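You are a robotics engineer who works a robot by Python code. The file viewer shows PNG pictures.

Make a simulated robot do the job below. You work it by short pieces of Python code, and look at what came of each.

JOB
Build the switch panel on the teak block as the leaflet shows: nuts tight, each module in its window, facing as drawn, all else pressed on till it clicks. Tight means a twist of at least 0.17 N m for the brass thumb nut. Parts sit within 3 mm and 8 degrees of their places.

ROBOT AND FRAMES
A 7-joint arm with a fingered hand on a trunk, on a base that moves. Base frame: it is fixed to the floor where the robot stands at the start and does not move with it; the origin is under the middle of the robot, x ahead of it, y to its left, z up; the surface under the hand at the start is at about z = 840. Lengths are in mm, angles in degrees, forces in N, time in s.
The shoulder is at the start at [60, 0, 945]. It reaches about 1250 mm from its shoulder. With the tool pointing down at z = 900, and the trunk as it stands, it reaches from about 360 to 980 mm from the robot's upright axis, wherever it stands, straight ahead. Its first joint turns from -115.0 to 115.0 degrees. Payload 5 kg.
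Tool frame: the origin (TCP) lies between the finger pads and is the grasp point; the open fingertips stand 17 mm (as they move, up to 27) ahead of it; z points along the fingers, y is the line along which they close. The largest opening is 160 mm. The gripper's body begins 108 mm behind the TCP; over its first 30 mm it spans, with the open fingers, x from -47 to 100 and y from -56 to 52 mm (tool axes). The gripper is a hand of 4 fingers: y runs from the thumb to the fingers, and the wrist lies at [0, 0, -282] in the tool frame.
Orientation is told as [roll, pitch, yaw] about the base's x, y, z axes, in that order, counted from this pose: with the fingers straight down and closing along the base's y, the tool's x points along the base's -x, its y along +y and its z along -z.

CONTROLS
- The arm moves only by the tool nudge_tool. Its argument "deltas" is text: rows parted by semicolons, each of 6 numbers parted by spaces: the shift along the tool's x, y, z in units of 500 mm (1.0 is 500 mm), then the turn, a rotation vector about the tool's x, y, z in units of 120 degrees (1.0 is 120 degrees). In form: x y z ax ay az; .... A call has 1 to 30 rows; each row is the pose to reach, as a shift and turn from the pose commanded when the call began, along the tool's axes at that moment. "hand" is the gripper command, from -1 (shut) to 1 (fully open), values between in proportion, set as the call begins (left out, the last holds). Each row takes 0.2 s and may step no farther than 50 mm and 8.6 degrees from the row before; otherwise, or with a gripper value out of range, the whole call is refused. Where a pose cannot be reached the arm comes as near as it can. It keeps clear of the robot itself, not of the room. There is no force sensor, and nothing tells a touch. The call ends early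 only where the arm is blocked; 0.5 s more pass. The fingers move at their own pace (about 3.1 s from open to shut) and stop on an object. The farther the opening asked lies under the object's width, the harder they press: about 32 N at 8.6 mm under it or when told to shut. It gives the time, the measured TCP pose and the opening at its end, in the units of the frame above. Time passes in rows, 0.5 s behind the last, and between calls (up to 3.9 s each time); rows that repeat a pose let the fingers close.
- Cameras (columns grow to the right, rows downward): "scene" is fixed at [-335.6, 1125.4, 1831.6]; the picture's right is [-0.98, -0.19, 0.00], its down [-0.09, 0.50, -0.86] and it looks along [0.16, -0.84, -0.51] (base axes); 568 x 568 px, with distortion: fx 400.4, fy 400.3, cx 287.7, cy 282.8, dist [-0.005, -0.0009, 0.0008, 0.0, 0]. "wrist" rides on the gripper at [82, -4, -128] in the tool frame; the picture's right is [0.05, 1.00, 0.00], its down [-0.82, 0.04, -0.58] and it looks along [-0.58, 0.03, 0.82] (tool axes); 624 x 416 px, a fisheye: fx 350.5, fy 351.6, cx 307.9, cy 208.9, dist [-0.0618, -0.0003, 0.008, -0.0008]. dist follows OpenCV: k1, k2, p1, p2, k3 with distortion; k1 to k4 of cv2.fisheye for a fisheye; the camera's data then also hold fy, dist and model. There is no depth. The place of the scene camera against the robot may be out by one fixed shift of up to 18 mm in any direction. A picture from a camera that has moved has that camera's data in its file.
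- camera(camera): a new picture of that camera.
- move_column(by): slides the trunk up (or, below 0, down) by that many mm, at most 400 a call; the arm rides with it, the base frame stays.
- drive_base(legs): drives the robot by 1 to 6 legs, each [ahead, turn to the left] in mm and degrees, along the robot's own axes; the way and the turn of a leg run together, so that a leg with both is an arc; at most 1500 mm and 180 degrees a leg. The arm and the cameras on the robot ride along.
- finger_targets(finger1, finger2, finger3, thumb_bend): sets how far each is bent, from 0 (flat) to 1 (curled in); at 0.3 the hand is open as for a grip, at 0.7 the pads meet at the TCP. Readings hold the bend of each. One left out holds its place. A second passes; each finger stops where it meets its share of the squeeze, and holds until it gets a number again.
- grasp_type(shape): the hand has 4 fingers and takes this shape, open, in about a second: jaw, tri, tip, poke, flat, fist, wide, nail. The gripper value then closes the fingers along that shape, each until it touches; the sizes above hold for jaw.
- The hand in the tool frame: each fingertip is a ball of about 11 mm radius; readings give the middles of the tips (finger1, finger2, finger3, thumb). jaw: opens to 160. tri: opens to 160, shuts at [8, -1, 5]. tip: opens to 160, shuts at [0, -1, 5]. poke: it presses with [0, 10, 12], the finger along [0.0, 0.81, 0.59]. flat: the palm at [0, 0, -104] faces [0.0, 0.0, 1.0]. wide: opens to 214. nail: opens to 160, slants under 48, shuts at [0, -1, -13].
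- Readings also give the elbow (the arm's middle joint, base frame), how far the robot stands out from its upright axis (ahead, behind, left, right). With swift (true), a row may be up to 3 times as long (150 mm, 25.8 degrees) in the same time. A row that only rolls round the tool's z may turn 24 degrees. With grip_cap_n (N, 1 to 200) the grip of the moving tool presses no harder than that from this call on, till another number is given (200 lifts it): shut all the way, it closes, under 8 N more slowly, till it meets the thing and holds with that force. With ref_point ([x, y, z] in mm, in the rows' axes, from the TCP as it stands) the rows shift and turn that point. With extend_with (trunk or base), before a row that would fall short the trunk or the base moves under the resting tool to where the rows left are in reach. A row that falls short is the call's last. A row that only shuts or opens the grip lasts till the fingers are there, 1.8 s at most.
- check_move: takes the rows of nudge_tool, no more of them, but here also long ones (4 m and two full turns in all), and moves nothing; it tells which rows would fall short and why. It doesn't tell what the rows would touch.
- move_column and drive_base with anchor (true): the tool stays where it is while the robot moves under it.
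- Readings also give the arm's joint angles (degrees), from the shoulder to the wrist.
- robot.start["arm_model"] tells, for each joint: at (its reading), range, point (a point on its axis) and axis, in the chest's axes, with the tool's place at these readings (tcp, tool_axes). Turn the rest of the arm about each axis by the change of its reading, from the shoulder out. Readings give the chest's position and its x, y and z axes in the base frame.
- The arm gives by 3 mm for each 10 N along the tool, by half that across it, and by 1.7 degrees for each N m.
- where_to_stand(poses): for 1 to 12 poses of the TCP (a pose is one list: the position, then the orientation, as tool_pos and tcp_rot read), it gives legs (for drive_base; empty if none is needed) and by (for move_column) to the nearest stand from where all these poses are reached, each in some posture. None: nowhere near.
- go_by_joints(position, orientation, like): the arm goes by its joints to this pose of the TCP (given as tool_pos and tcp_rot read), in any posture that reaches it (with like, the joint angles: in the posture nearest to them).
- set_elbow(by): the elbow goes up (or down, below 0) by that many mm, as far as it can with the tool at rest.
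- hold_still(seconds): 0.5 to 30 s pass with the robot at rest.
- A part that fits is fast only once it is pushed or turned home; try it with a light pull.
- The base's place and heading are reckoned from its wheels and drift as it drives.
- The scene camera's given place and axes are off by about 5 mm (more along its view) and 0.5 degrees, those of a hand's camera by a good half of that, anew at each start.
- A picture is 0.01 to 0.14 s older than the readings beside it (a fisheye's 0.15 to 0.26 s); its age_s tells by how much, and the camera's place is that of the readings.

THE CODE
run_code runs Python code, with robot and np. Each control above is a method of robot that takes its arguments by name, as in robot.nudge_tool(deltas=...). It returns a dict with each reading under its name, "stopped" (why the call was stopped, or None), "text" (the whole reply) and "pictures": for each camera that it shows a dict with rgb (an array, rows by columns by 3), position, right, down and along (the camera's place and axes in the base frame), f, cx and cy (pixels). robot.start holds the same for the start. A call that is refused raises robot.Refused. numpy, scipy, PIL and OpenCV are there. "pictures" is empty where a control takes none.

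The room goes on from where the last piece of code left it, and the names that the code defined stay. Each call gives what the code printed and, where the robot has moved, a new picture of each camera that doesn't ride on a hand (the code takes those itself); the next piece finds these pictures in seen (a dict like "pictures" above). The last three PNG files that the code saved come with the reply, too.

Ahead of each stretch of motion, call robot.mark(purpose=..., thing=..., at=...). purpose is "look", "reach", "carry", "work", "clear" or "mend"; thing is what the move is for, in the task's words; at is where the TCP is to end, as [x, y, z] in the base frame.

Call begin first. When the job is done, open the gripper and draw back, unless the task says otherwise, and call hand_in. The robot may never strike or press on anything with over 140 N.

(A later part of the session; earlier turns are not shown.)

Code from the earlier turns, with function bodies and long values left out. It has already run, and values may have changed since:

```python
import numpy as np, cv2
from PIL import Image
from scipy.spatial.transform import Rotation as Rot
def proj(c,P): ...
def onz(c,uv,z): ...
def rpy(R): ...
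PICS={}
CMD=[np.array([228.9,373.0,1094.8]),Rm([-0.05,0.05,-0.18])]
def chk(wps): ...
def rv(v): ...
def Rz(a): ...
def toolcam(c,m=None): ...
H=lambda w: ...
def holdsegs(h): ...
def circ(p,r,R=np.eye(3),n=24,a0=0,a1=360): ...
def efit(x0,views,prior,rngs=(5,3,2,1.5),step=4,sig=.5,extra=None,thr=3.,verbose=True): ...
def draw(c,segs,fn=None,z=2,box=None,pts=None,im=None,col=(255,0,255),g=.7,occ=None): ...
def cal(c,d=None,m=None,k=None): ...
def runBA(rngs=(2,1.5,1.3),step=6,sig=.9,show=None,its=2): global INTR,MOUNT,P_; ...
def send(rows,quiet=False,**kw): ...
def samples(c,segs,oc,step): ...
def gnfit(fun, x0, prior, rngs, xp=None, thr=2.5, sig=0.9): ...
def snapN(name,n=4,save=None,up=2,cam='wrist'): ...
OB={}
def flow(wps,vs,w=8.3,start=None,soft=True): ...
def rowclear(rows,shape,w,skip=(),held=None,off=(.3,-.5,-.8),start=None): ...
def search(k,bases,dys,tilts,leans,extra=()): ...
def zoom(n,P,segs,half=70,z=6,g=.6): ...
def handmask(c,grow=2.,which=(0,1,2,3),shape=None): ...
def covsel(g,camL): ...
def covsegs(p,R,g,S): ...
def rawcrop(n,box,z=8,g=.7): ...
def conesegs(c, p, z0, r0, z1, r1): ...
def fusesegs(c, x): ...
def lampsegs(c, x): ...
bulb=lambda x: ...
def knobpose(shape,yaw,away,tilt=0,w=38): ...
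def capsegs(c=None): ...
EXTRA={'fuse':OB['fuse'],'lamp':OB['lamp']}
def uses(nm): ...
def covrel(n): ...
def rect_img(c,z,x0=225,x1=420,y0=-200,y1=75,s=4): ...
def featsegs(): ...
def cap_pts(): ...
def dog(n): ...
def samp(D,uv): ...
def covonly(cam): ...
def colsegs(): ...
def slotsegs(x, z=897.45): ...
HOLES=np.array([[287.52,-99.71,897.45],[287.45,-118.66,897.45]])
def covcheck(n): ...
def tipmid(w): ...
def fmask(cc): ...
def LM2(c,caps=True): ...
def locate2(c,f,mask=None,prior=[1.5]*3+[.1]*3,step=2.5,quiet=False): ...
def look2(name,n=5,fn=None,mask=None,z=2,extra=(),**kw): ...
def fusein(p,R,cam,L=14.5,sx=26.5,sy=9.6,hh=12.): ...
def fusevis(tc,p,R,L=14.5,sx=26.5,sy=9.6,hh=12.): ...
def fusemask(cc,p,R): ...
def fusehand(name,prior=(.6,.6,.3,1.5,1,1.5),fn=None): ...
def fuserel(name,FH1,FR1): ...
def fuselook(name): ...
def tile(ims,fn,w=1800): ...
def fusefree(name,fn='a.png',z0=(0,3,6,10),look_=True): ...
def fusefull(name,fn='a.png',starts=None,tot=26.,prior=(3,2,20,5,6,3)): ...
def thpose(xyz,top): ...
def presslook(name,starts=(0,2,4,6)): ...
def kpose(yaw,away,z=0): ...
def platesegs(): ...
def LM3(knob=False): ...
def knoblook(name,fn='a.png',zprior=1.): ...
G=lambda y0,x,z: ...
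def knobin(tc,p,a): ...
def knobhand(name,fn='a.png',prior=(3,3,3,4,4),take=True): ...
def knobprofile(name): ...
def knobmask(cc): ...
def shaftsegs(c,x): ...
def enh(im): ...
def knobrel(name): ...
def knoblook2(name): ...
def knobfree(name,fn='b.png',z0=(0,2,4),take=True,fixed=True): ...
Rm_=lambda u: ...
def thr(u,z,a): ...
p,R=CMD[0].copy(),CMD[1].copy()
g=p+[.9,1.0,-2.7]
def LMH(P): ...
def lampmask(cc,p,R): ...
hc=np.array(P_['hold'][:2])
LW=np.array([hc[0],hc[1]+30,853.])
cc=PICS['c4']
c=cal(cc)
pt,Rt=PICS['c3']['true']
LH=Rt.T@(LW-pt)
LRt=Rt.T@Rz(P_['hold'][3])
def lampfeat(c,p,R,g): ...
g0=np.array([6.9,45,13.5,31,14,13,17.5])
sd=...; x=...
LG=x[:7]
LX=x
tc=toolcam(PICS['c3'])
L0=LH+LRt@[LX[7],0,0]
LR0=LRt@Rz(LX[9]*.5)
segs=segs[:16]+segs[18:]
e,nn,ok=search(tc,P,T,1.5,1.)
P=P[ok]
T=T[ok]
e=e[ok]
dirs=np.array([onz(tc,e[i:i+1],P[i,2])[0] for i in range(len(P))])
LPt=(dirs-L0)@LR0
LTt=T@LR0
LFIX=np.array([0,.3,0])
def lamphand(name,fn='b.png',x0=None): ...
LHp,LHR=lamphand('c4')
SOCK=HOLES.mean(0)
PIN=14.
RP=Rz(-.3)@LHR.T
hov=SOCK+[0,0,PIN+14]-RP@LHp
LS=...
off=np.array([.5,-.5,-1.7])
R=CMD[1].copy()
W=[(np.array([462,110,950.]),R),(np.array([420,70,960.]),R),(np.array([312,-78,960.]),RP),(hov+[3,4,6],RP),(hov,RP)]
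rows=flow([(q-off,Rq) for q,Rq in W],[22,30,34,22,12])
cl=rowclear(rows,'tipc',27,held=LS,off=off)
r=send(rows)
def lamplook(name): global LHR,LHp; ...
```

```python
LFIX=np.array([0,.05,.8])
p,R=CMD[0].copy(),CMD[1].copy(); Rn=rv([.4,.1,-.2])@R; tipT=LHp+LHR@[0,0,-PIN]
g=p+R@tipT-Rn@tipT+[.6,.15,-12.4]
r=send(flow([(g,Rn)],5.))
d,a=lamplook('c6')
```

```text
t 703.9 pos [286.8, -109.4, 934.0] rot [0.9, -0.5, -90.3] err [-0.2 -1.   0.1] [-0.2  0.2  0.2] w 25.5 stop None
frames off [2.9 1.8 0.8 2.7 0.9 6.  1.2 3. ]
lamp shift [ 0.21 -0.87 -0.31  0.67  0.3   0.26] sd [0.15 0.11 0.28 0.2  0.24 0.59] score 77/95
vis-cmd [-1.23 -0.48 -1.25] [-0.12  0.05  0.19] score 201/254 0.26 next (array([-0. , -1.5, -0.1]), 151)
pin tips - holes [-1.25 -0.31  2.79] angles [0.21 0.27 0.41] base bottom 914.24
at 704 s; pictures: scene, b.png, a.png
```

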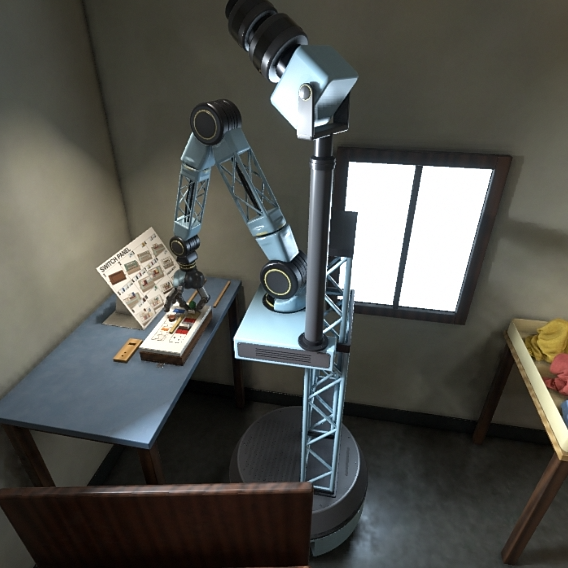

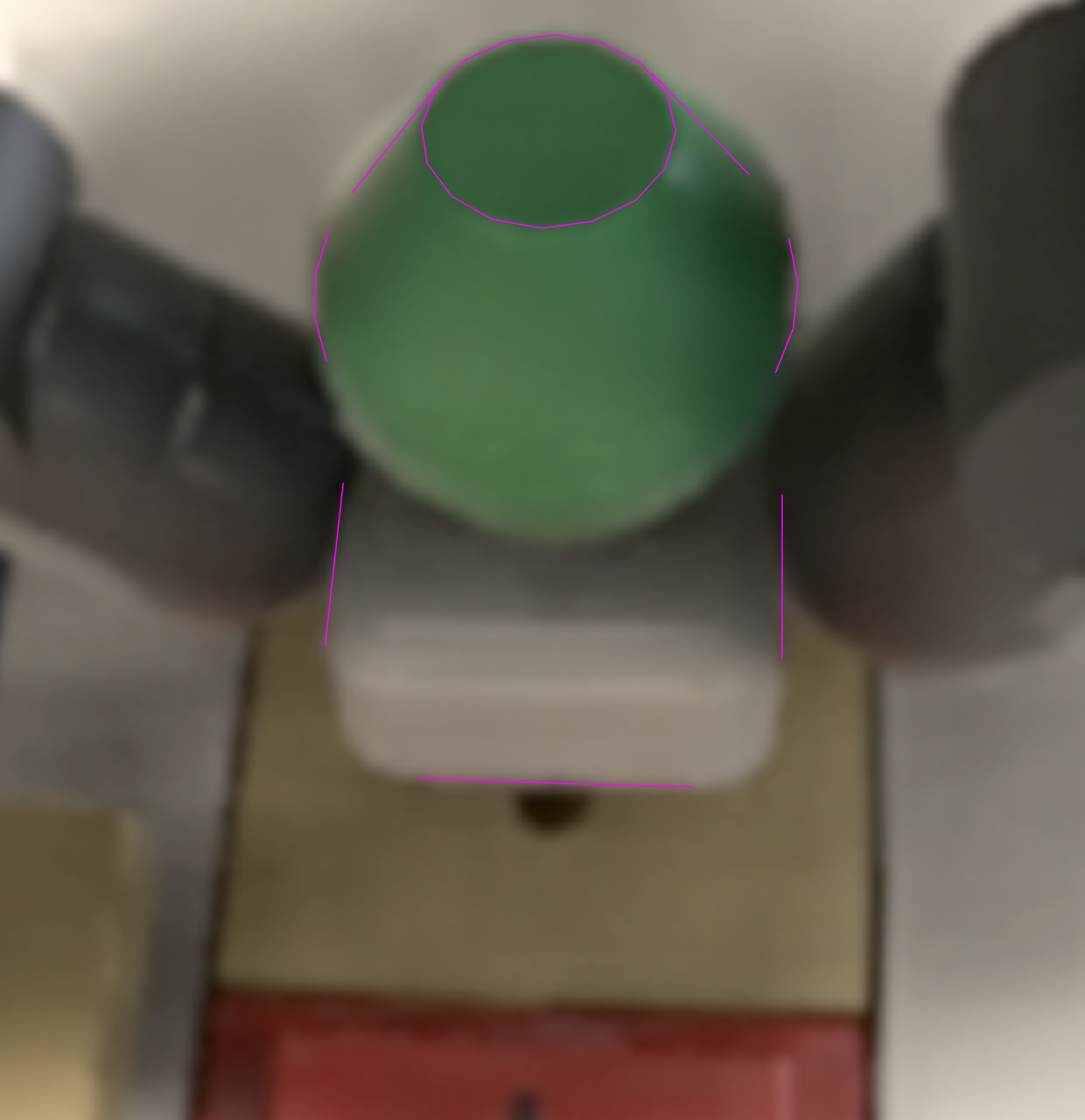

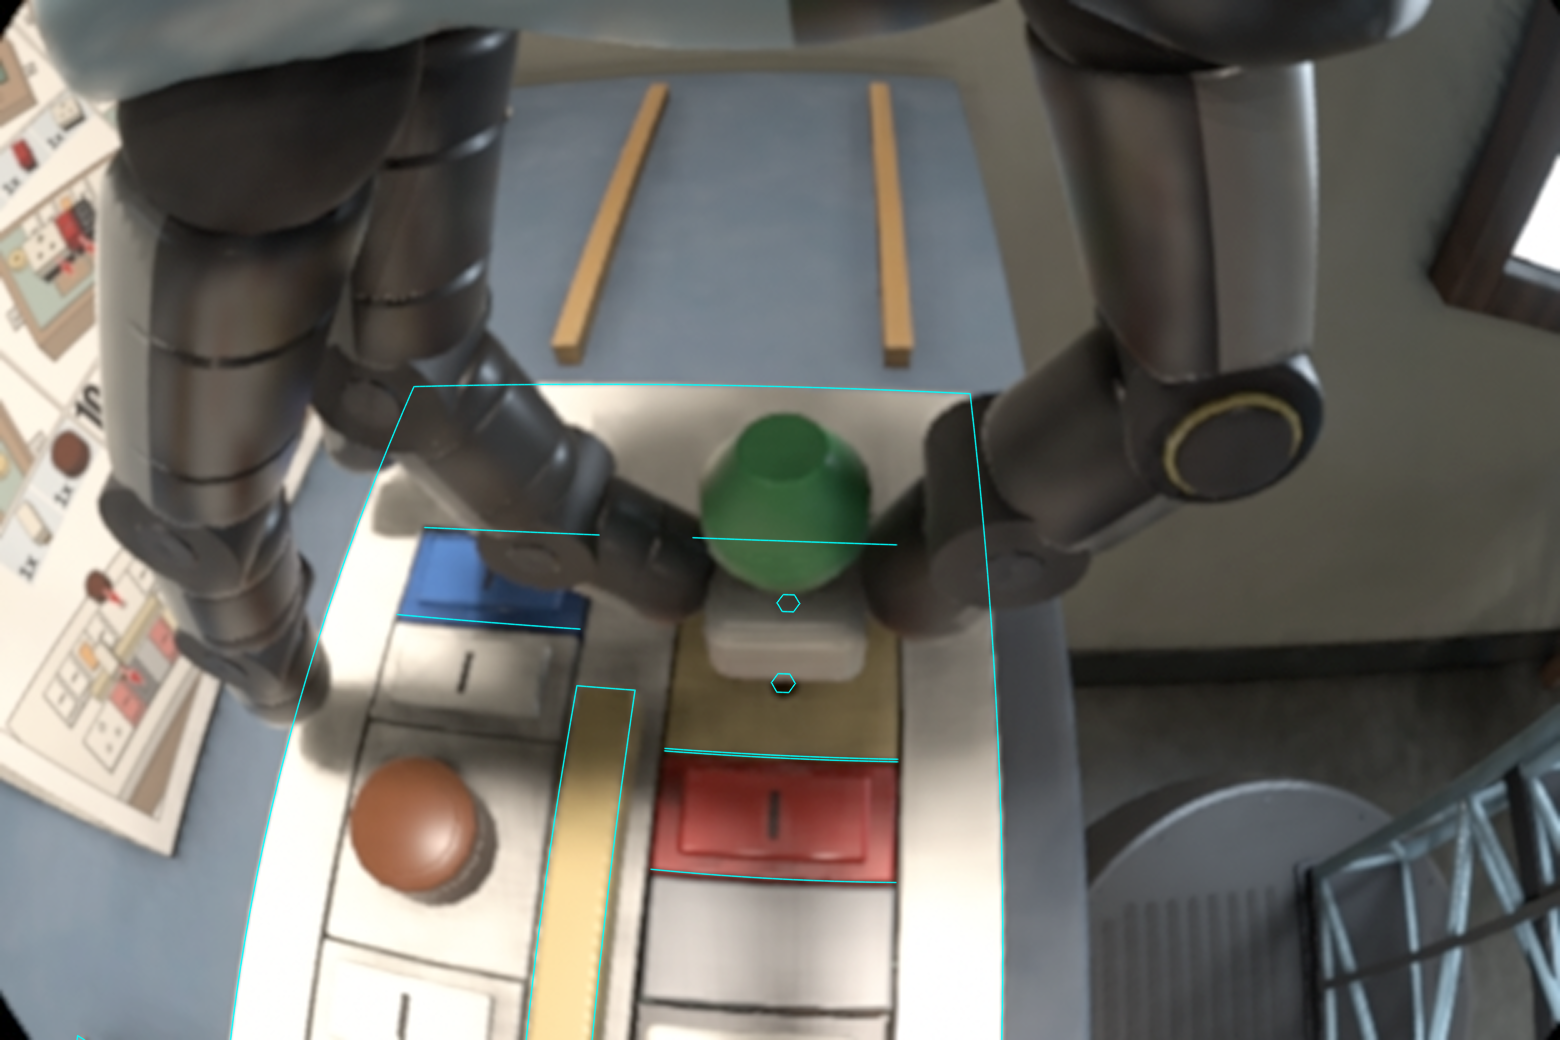

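```python
p,R=CMD[0].copy(),CMD[1].copy(); g=p+[1.2,.3,-1.6]
r=send([(g+[.1,0,.8],R),(g,R),(g,R)])
d,a=lamplook('c7')
```

```text
t 704.6 pos [288.0, -108.4, 932.4] rot [0.9, -0.5, -90.3] err [-0.2 -0.3  0.1] [-0.2  0.2  0.2] w 25.5 stop None
frames off [3.5 0.9 1.8 0.7 6.4 2.2 8.9 1.1]
lamp shift [ 0.22 -0.84 -0.37  0.58  0.29  0.06] sd [0.15 0.11 0.29 0.2  0.25 0.6 ] score 77/91
vis-cmd [-0.27 -0.3  -1.55] [-0.14  0.03  0.2 ] score 193/245 0.26 next (array([ 0.1, -1.4, -0.5]), 167)
pin tips - holes [0.95 0.13 0.95] angles [0.11 0.25 0.21] base bottom 912.40
at 705 s; pictures: scene, b.png, a.png
```

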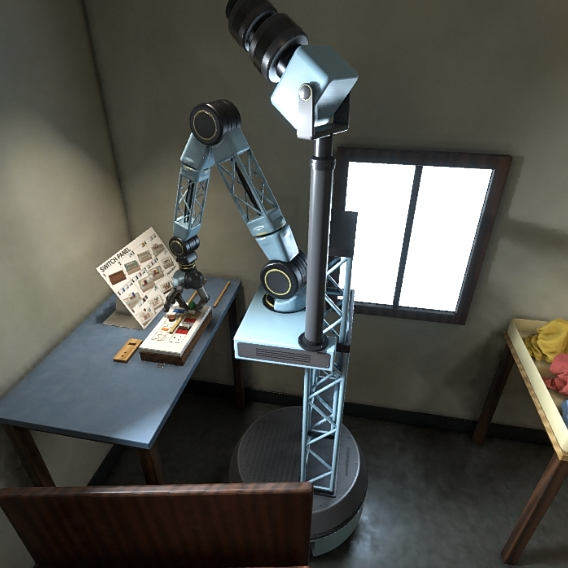

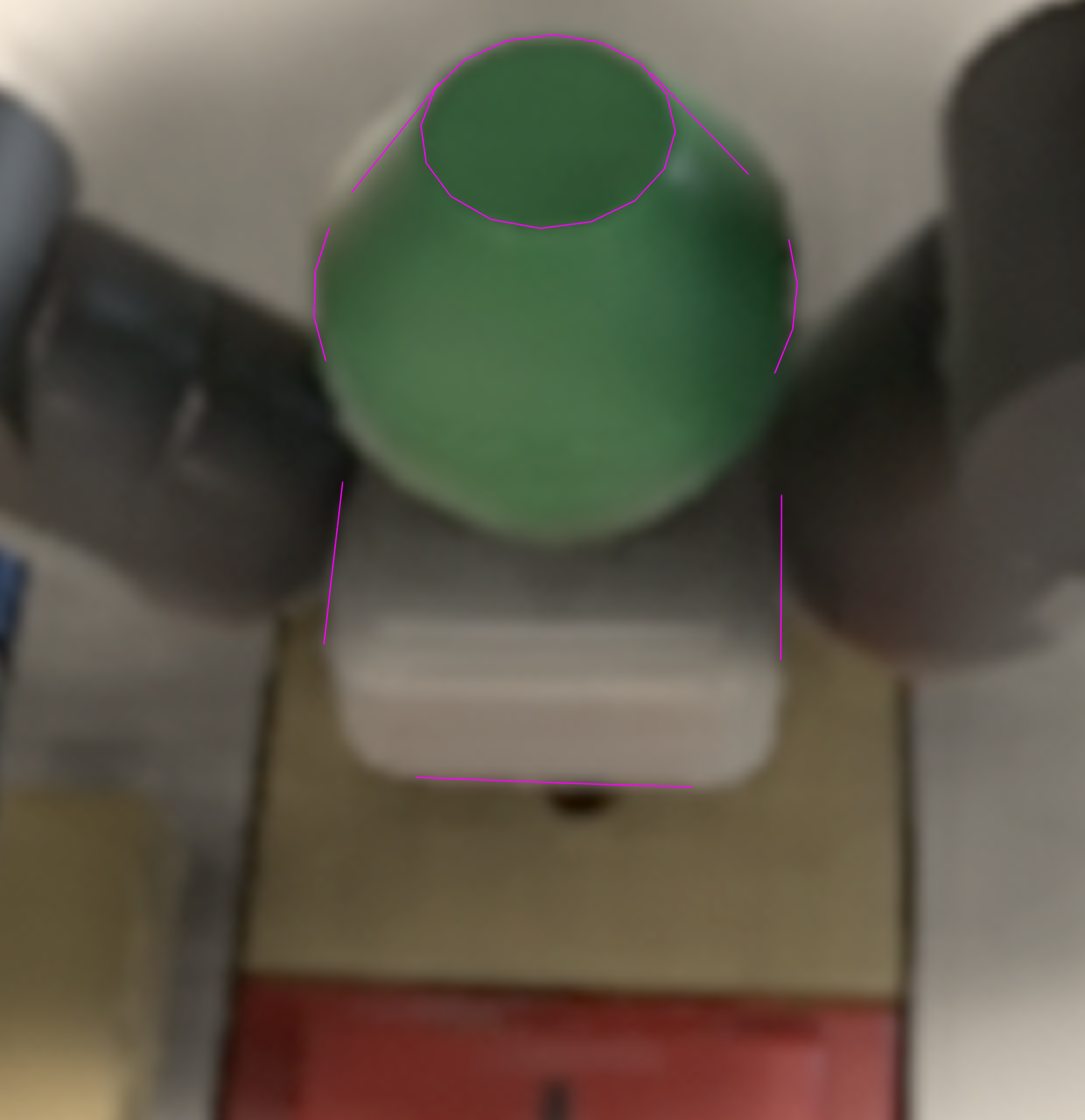

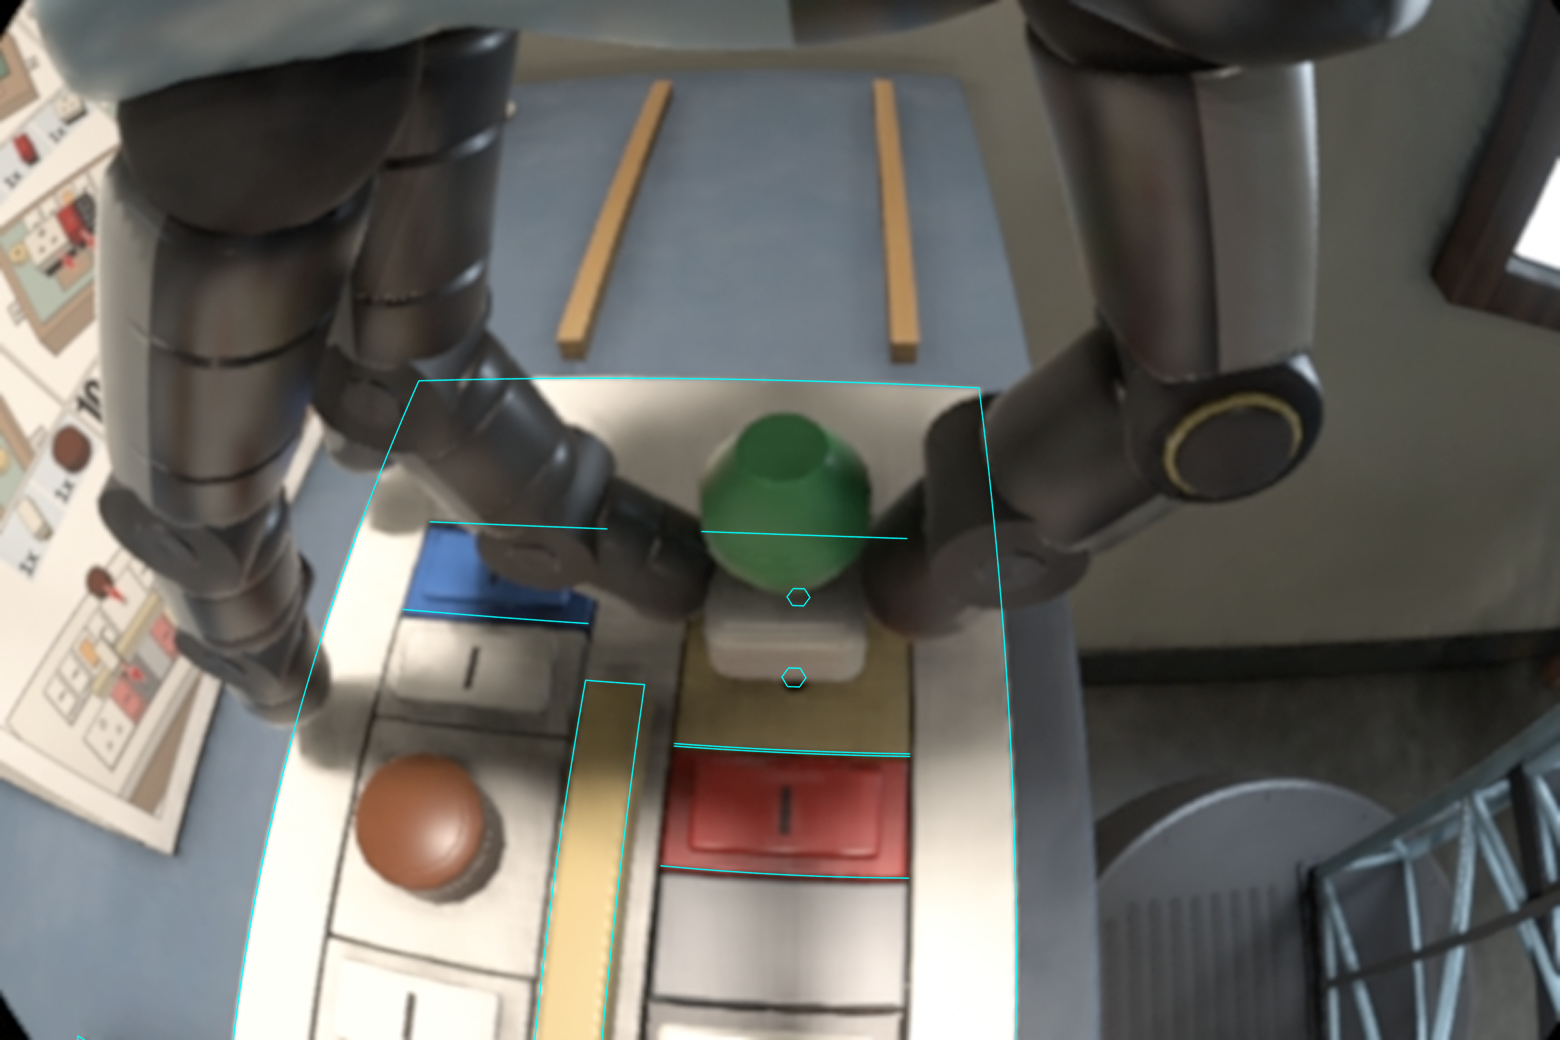

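```python
p,R=CMD[0].copy(),CMD[1].copy(); g=p+[-.7,-.1,0]
r=send([(g+[0,0,-.2],R),(g+[0,0,-1.5],R),(g+[0,0,-3.2],R),(g+[0,0,-5],R),(g+[0,0,-5],R)])
d,a=lamplook('c8'); print(r['fingertips'])
```

```text
t 705.8 pos [288.0, -109.2, 927.4] rot [0.9, -0.5, -90.3] err [ 0.5 -1.   0.1] [-0.2  0.2  0.2] w 25.6 stop None
frames off [1.7 0.6 1.9 0.6 3.9 0.7 3.8 0.7]
lamp shift [ 0.16 -0.9  -0.38  0.58  0.3   0.11] sd [0.15 0.11 0.28 0.19 0.23 0.58] score 79/94
vis-cmd [-0.63 -0.6  -0.7 ] [-0.13  0.02  0.21] score 194/241 0.21 next (array([ 0.1, -1.3, -0.5]), 168)
pin tips - holes [-0.17 -0.33 -3.18] angles [0.11 0.25 0.27] base bottom 908.27
[[29.2, 94.9, 5.0], [-0.7, 21.2, 5.8], [-29.6, 94.6, 3.9], [-0.4, -24.6, 3.9]]
at 706 s; pictures: scene, b.png, a.png
```

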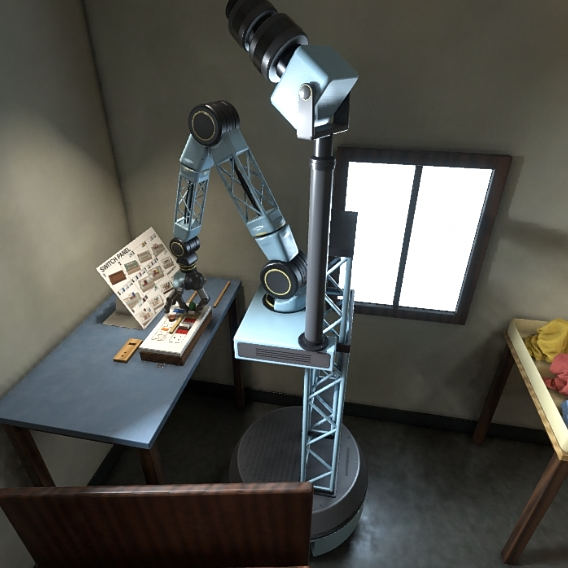

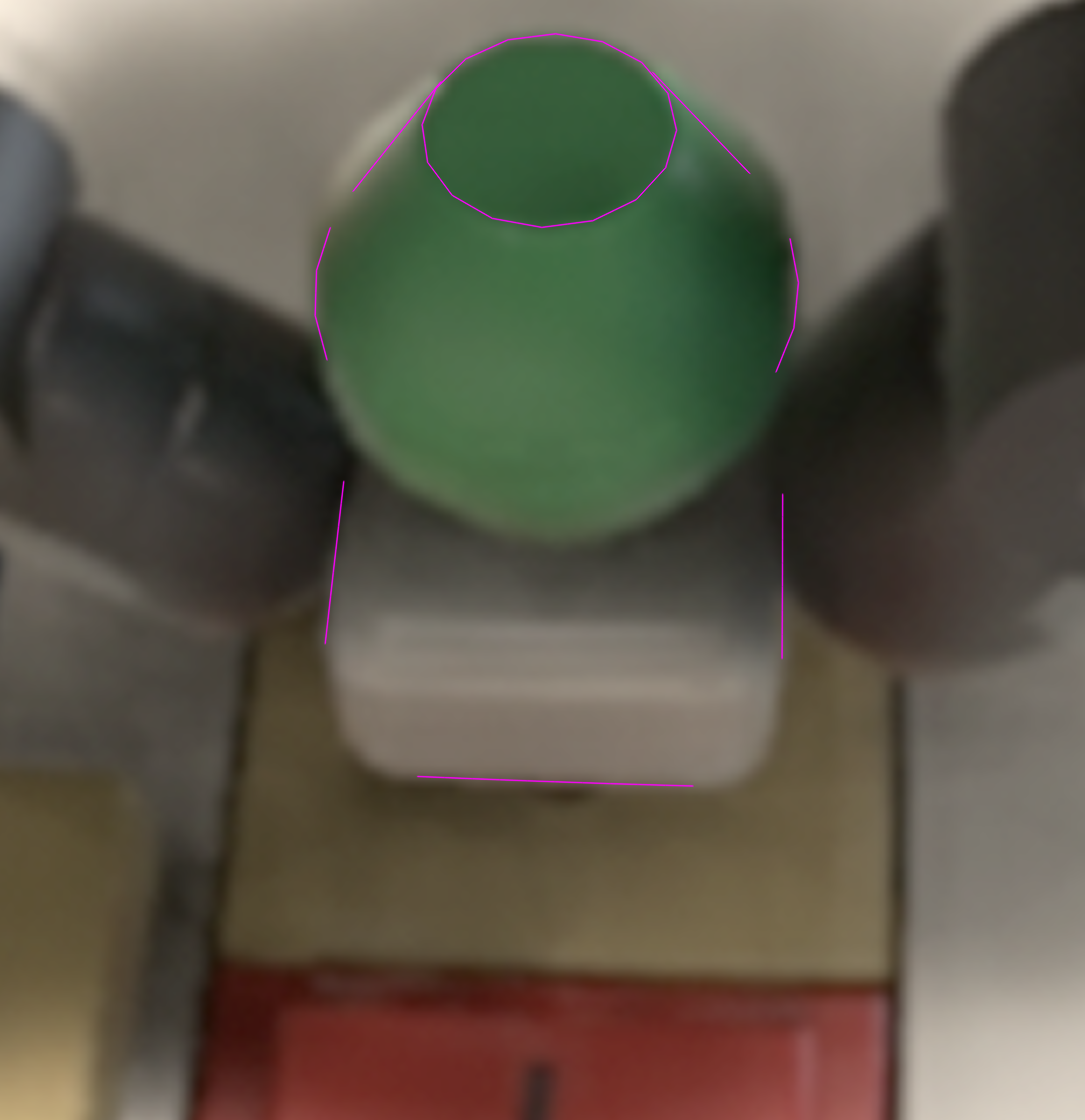

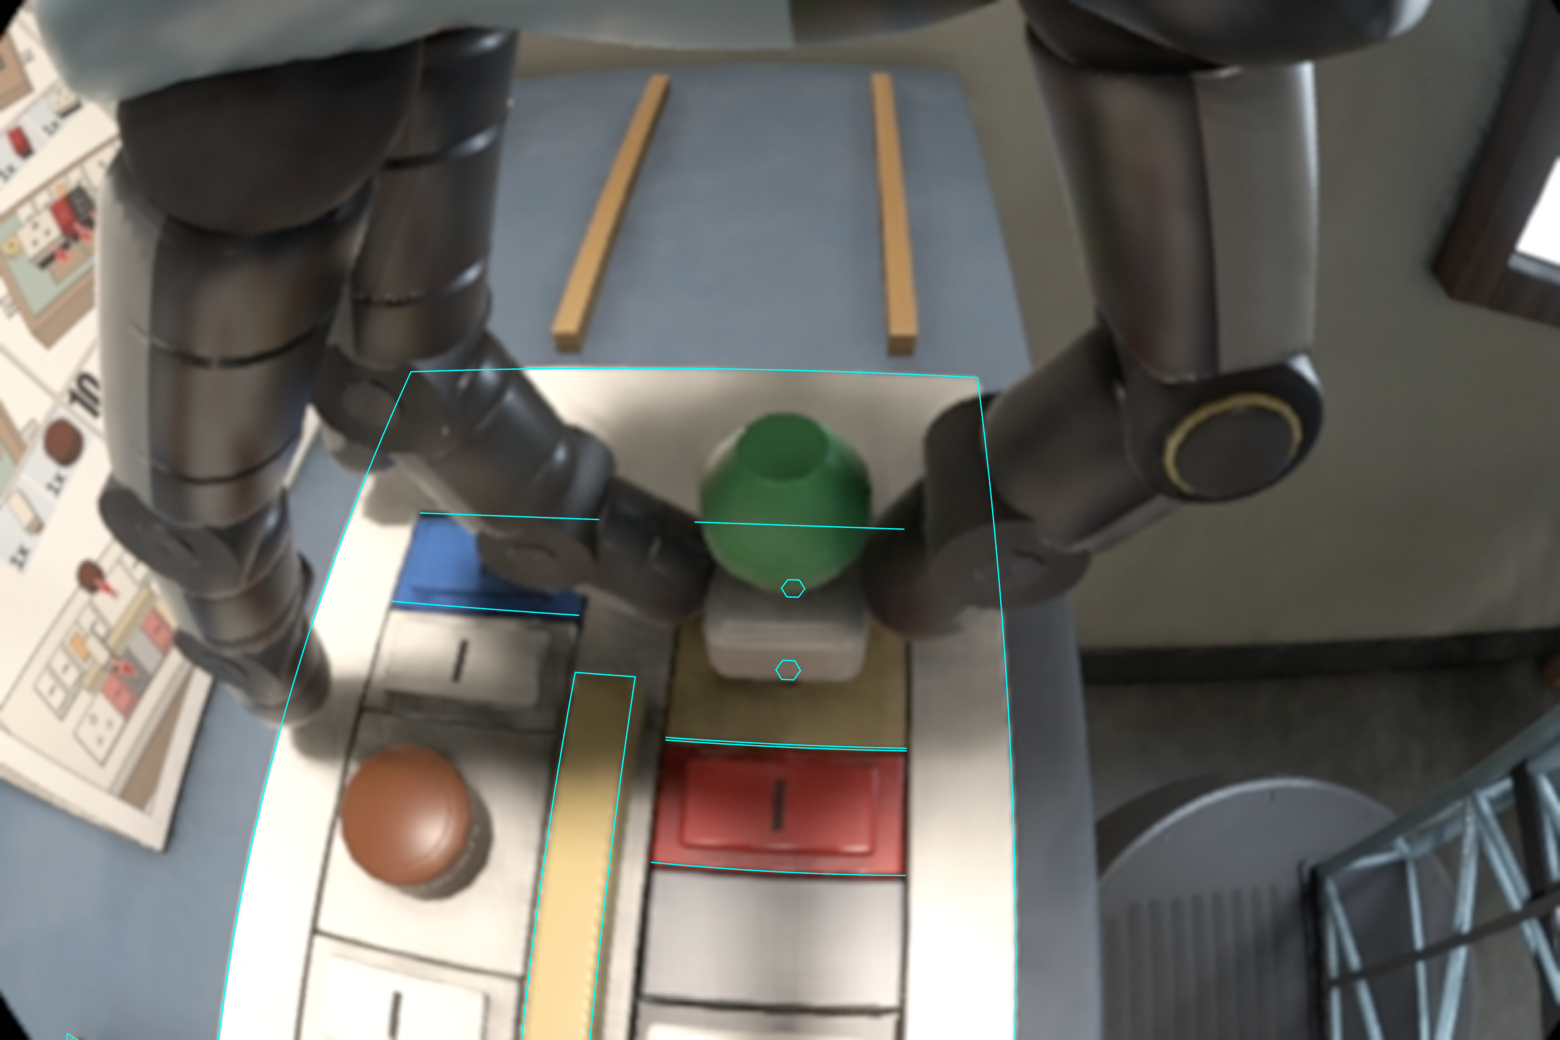

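```python
p,R=CMD[0].copy(),CMD[1].copy(); g=p+[.05,.2,0]
robot.mark(purpose='work',thing='green lamp plug',at=[287,-109,916])
r=send([(g+[0,0,-z],R) for z in(2,4.5,7,9,9.8,9.8)])
d,a=lamplook('c9'); print(r['fingertips'])
```

```text
t 707.1 pos [288.0, -108.2, 922.1] rot [1.0, -0.6, -90.4] err [ 0.4 -0.2  4.6] [-0.3  0.1  0.1] w 26.2 stop None
frames off [ 0.7  1.8 10.1  2.2  4.8  6.6  1.9  0.7]
lamp shift [ 0.3  -0.91 -1.43  0.08 -0.32  0.95] sd [0.15 0.11 0.28 0.2  0.24 0.59] score 77/96
vis-cmd [-0.73 -0.67  2.09] [-0.15  0.05  0.17] score 192/246 0.28 next (array([-0.1, -1.5,  0. ]), 140)
pin tips - holes [ 0.03 -0.3  -9.15] angles [-0.42 -0.34  1.07] base bottom 902.30
[[29.2, 94.9, 5.0], [0.3, 20.6, 4.9], [-29.6, 94.6, 3.9], [0.0, -25.2, 3.4]]
at 707 s; pictures: scene, b.png, a.png
```

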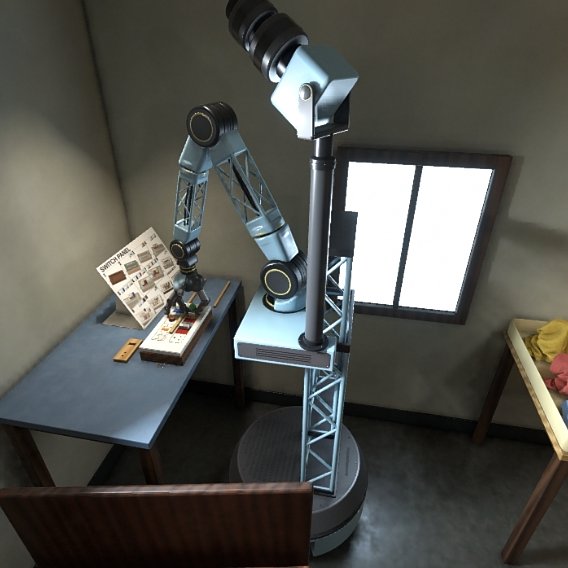

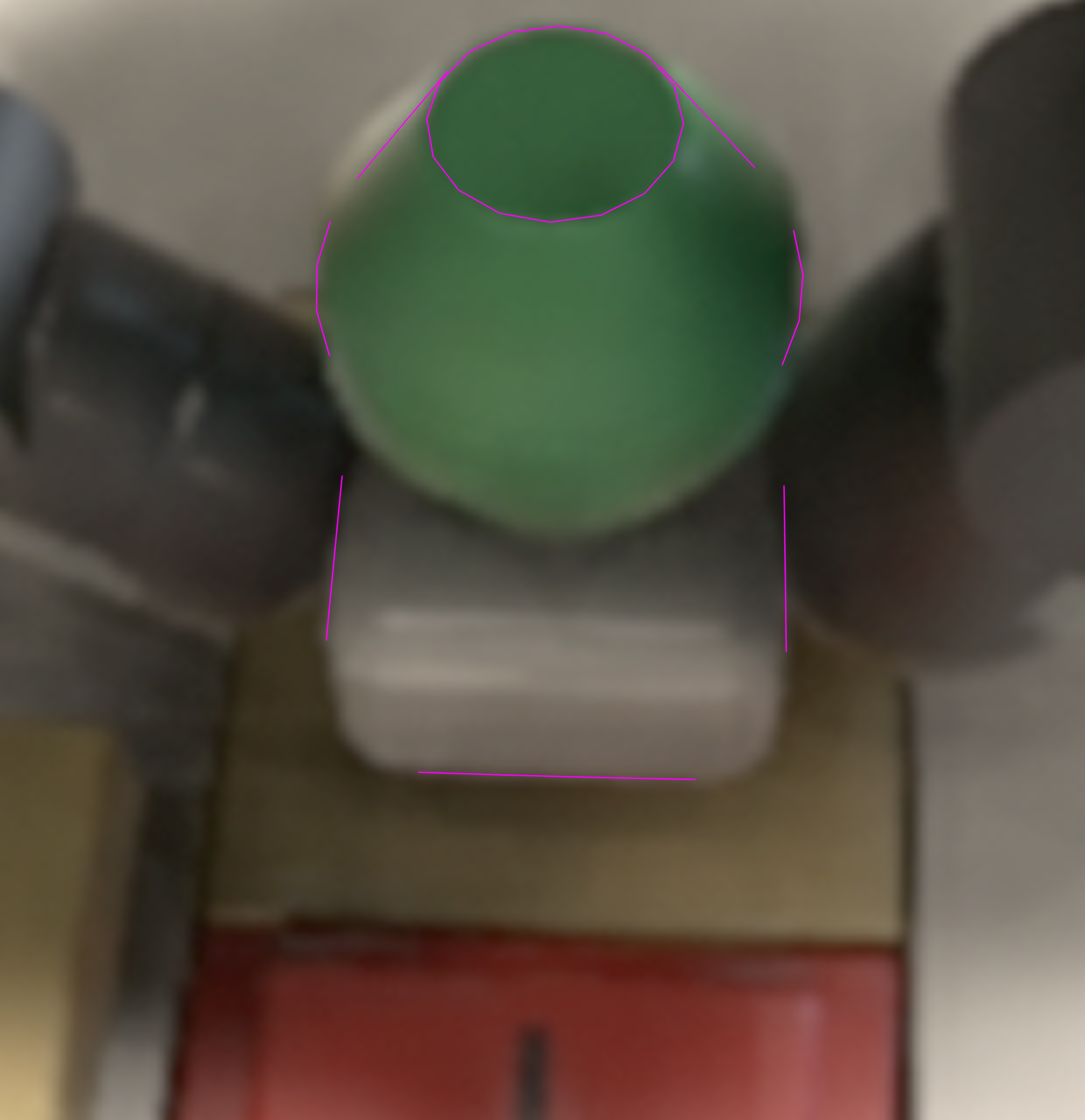

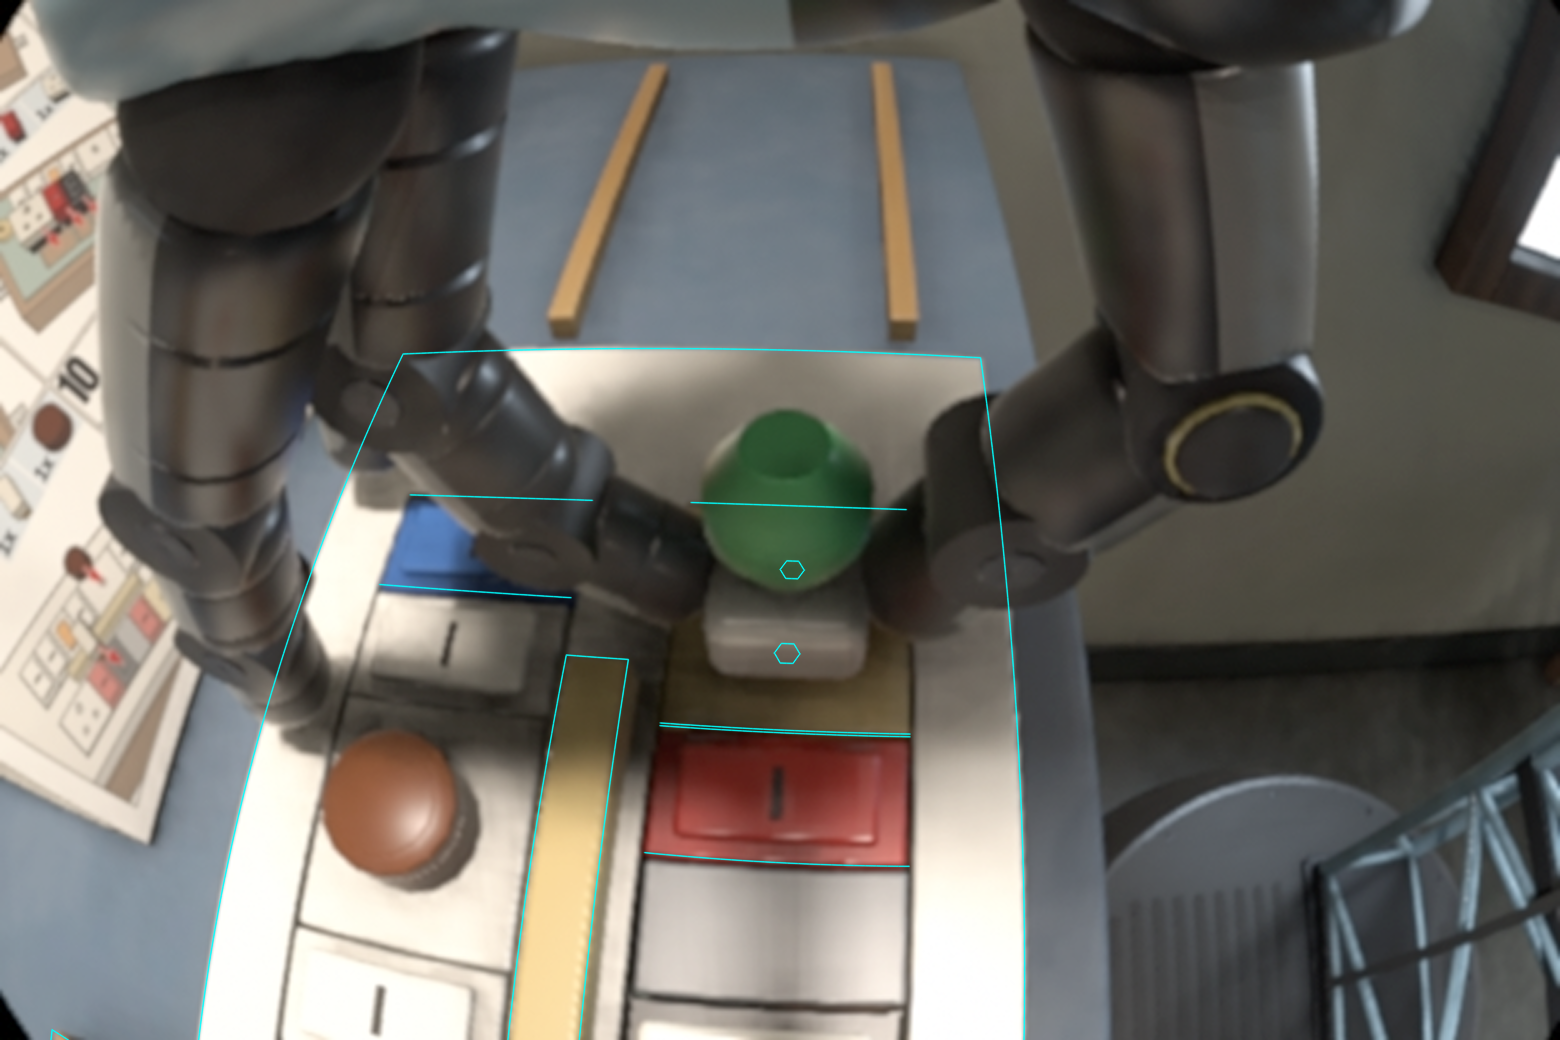

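```python
p,R=CMD[0].copy(),CMD[1].copy()
r=send([(p,R)]+[(p+[0,0,-z],R) for z in(2,4.5,7,8.5,8.5)],hand=H(16),grip_cap_n=26)
d,a=lamplook('c10'); print(r['fingertips'],PICS['c10']['true'][0])
```

```text
t 708.5 pos [287.1, -109.4, 916.6] rot [0.7, -0.6, -90.4] err [-0.5 -1.4  7.6] [-0.3  0.4  0.1] w 27.5 stop None
frames off [3.3 3.7 4.4 2.2 6.6 2.  2.4 3.3]
lamp shift [-0.58 -0.49 -0.38 -1.53 -0.84  0.64] sd [0.22 0.11 0.42 0.21 0.25 0.59] score 56/74
vis-cmd [-0.46 -0.28  6.47] [-0.19  0.14  0.14] score 198/241 0.20 next (array([ 0. , -1.5, -0.5]), 167)
pin tips - holes [  0.92  -1.58 -14.28] angles [-2.05 -0.76  0.73] base bottom 897.16
[[30.2, 95.4, 4.0], [0.6, 20.3, 3.7], [-29.8, 95.0, 4.5], [0.2, -24.5, 2.6]] [ 287.09 -108.3   915.47]
at 709 s; pictures: scene, b.png, a.png
```

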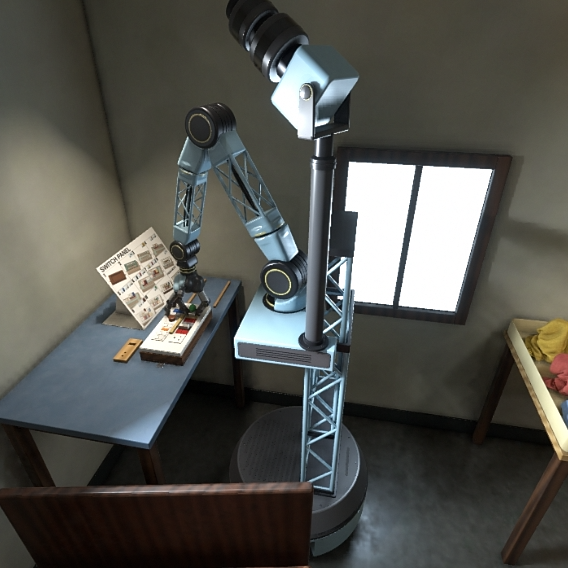

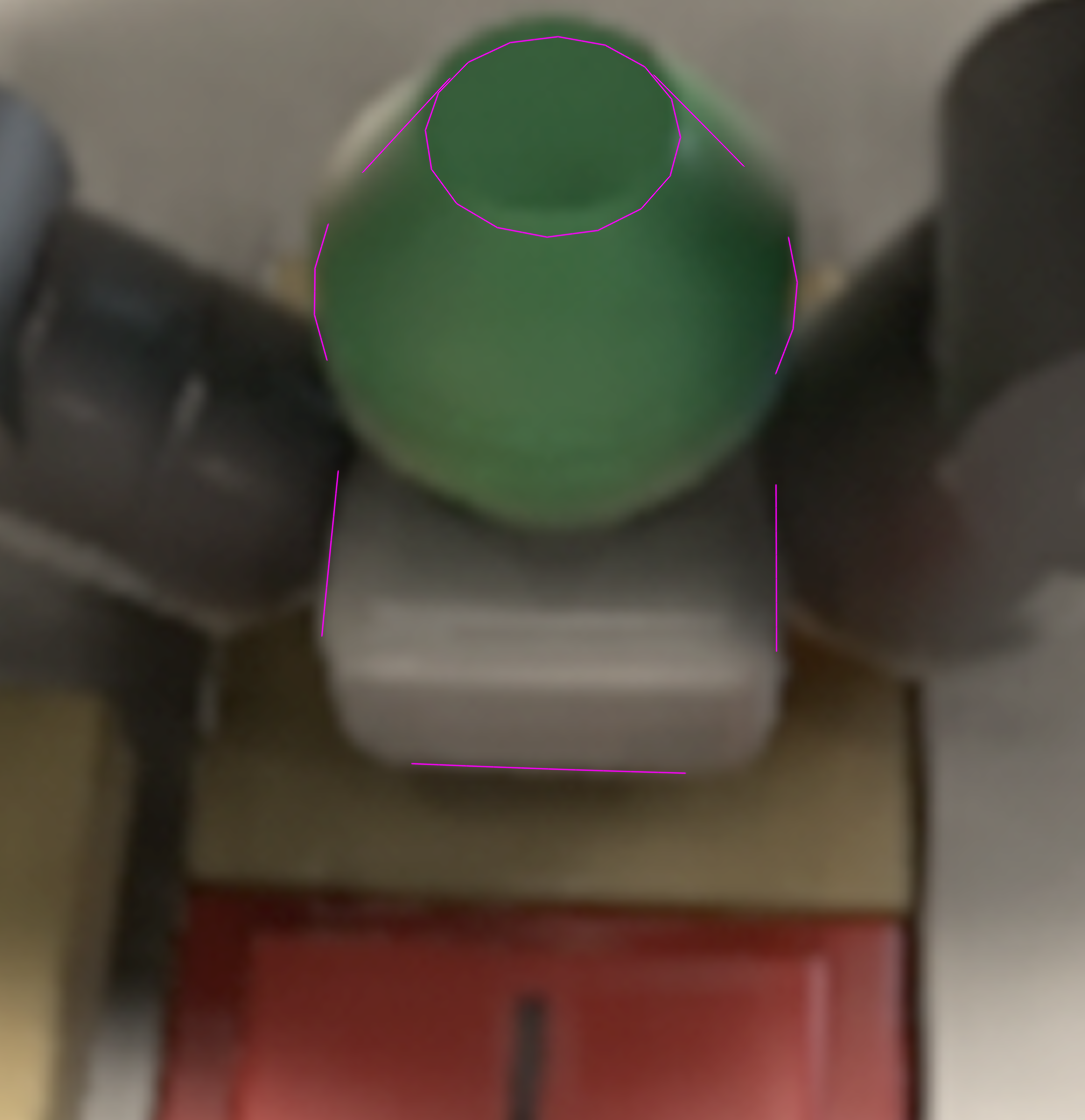

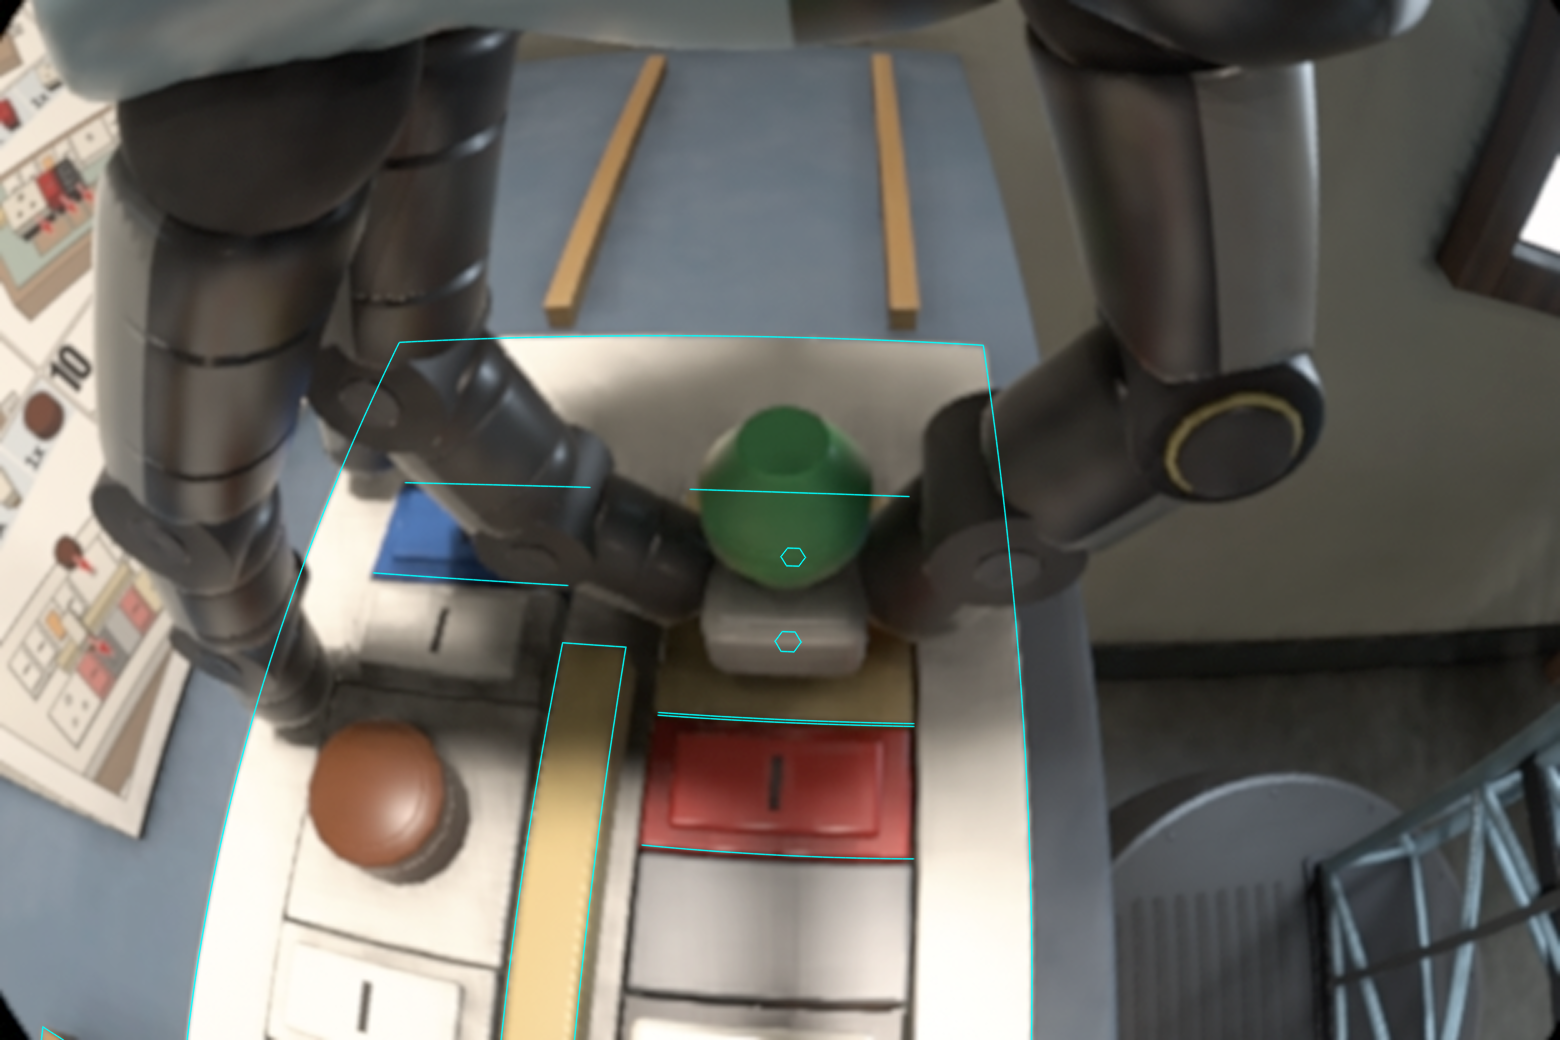

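```python
def lampworld(name,fn='b.png',z0=(-1,0,1,2,3,4),mask=None):
    cc=PICS[name]; cc['mask']=handmask(cc,grow=-1) if mask is None else mask; c=cal(cc); p0=SOCK-LFIX; Rw=Rz(-.25); O=[]
    for z in z0:
        O.append(gnfit(lambda x:(c,p0+x[:3]+LPt@(Rw@rv(x[3:])).T,LTt@(Rw@rv(x[3:])).T),np.array([0,0,z,0,0,0.]),[.5,.3,20,1,1,1.5],(3,2,1.5,1.3),thr=1.,sig=.5))
    o=max(O,key=lambda o:o[2]); x=o[0]; print(name,'lamp - seat',x,'sd',o[1][:3],'score %.0f/%d'%o[2:4])
    if fn: Image.fromarray(zoom(name,p0+[0,0,22],lampfeat(c,p0+x[:3],Rw@rv(x[3:]),LG),half=130,z=7,g=.7)).save(fn)
    return x
x=lampworld('c9',z0=(4,5,6),fn=None); x=lampworld('c10')
```

```text
c9 lamp - seat [-0.14  0.12  5.67 -0.86 -0.22  1.1 ] sd [0.15 0.13 0.29] score 79/93
c10 lamp - seat [ 0.56  0.09  1.82 -0.8  -0.5   0.4 ] sd [0.15 0.13 0.29] score 75/90
at 709 s; pictures: b.png
```

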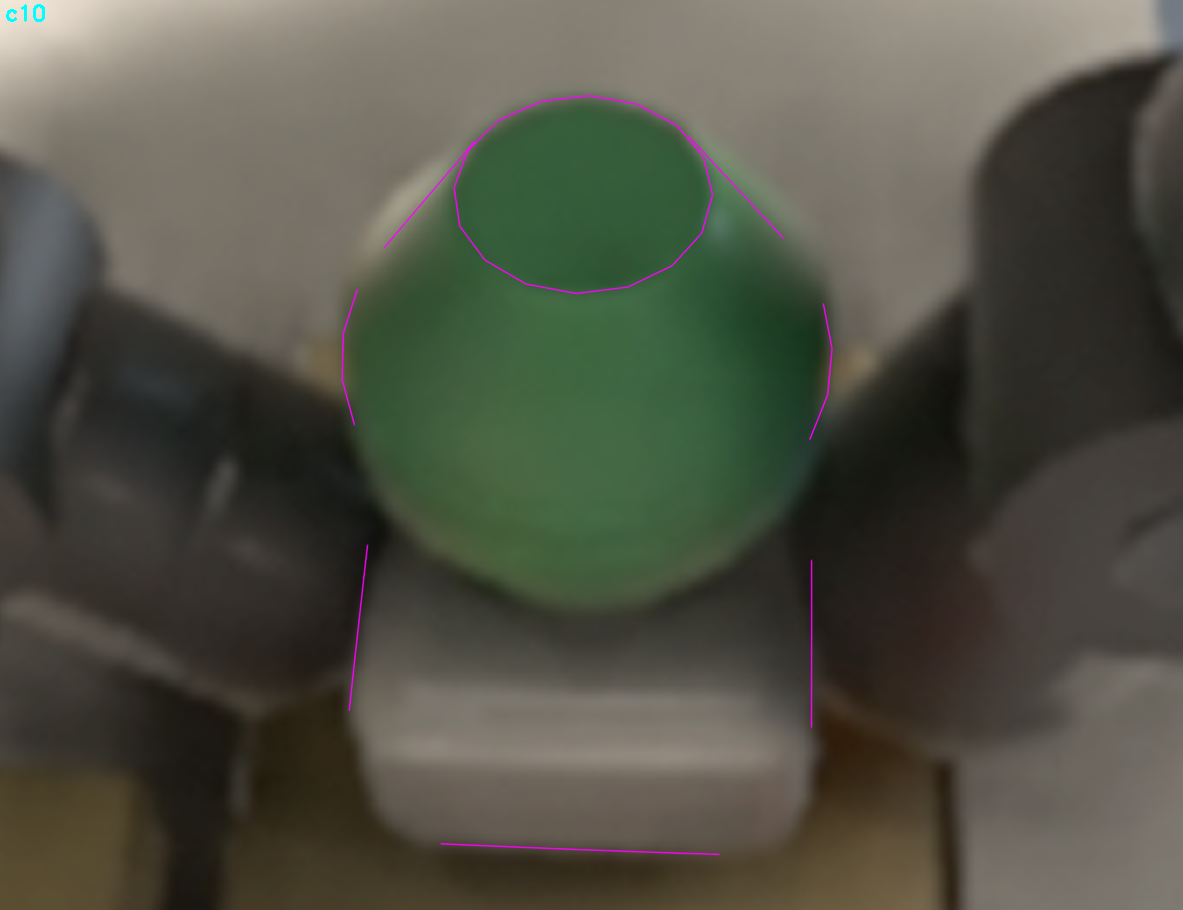

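```python
p,R=CMD[0].copy(),CMD[1].copy()
r=send([(p+[0,0,4],R),(p+[0,0,7.3],R)])
p=CMD[0].copy()
r=send([(p,R),(p,R),(p+[0,0,3],R),(p+[0,0,9],R)],hand=H(42)); print(r['fingertips'])
EXTRA['lamp']=(np.r_[SOCK[:2],920.],np.eye(3),np.array([15.5,19,24.]))
def lampfree(name,**kw):
    cc=snapN(name,8); cc['shape']='tip'; c=locate2(cc,LM2(cc),mask=handmask(cc)); return lampworld(name,**kw)
x=lampfree('c11')
```

```text
t 709.1 pos [287.1, -109.4, 916.9] rot [0.9, -0.4, -90.3] err [-0.5 -1.4  0.6] [-0.1  0.2  0.2] w 27.2 stop None
t 711.4 pos [286.8, -108.3, 924.1] rot [1.0, -0.5, -90.3] err [-0.8 -0.3 -1.2] [-0.2  0.1  0.2] w 42.8 stop None
[[30.3, 121.4, -12.8], [-0.7, 32.6, 5.7], [-30.1, 115.0, -6.9], [-0.3, -35.0, 4.3]]
frames off [1.  4.1 0.6 2.8 3.1 5.6 0.5 4.5]
vis-cmd [-0.23 -0.14 -0.76] [-0.2  -0.04  0.24] score 210/265 0.24 next (array([-0. , -1.4, -0.5]), 177)
c11 lamp - seat [ 0.42  0.06  1.69 -0.79 -0.15 -0.04] sd [0.12 0.13 0.29] score 94/112
at 711 s; pictures: scene, b.png
```

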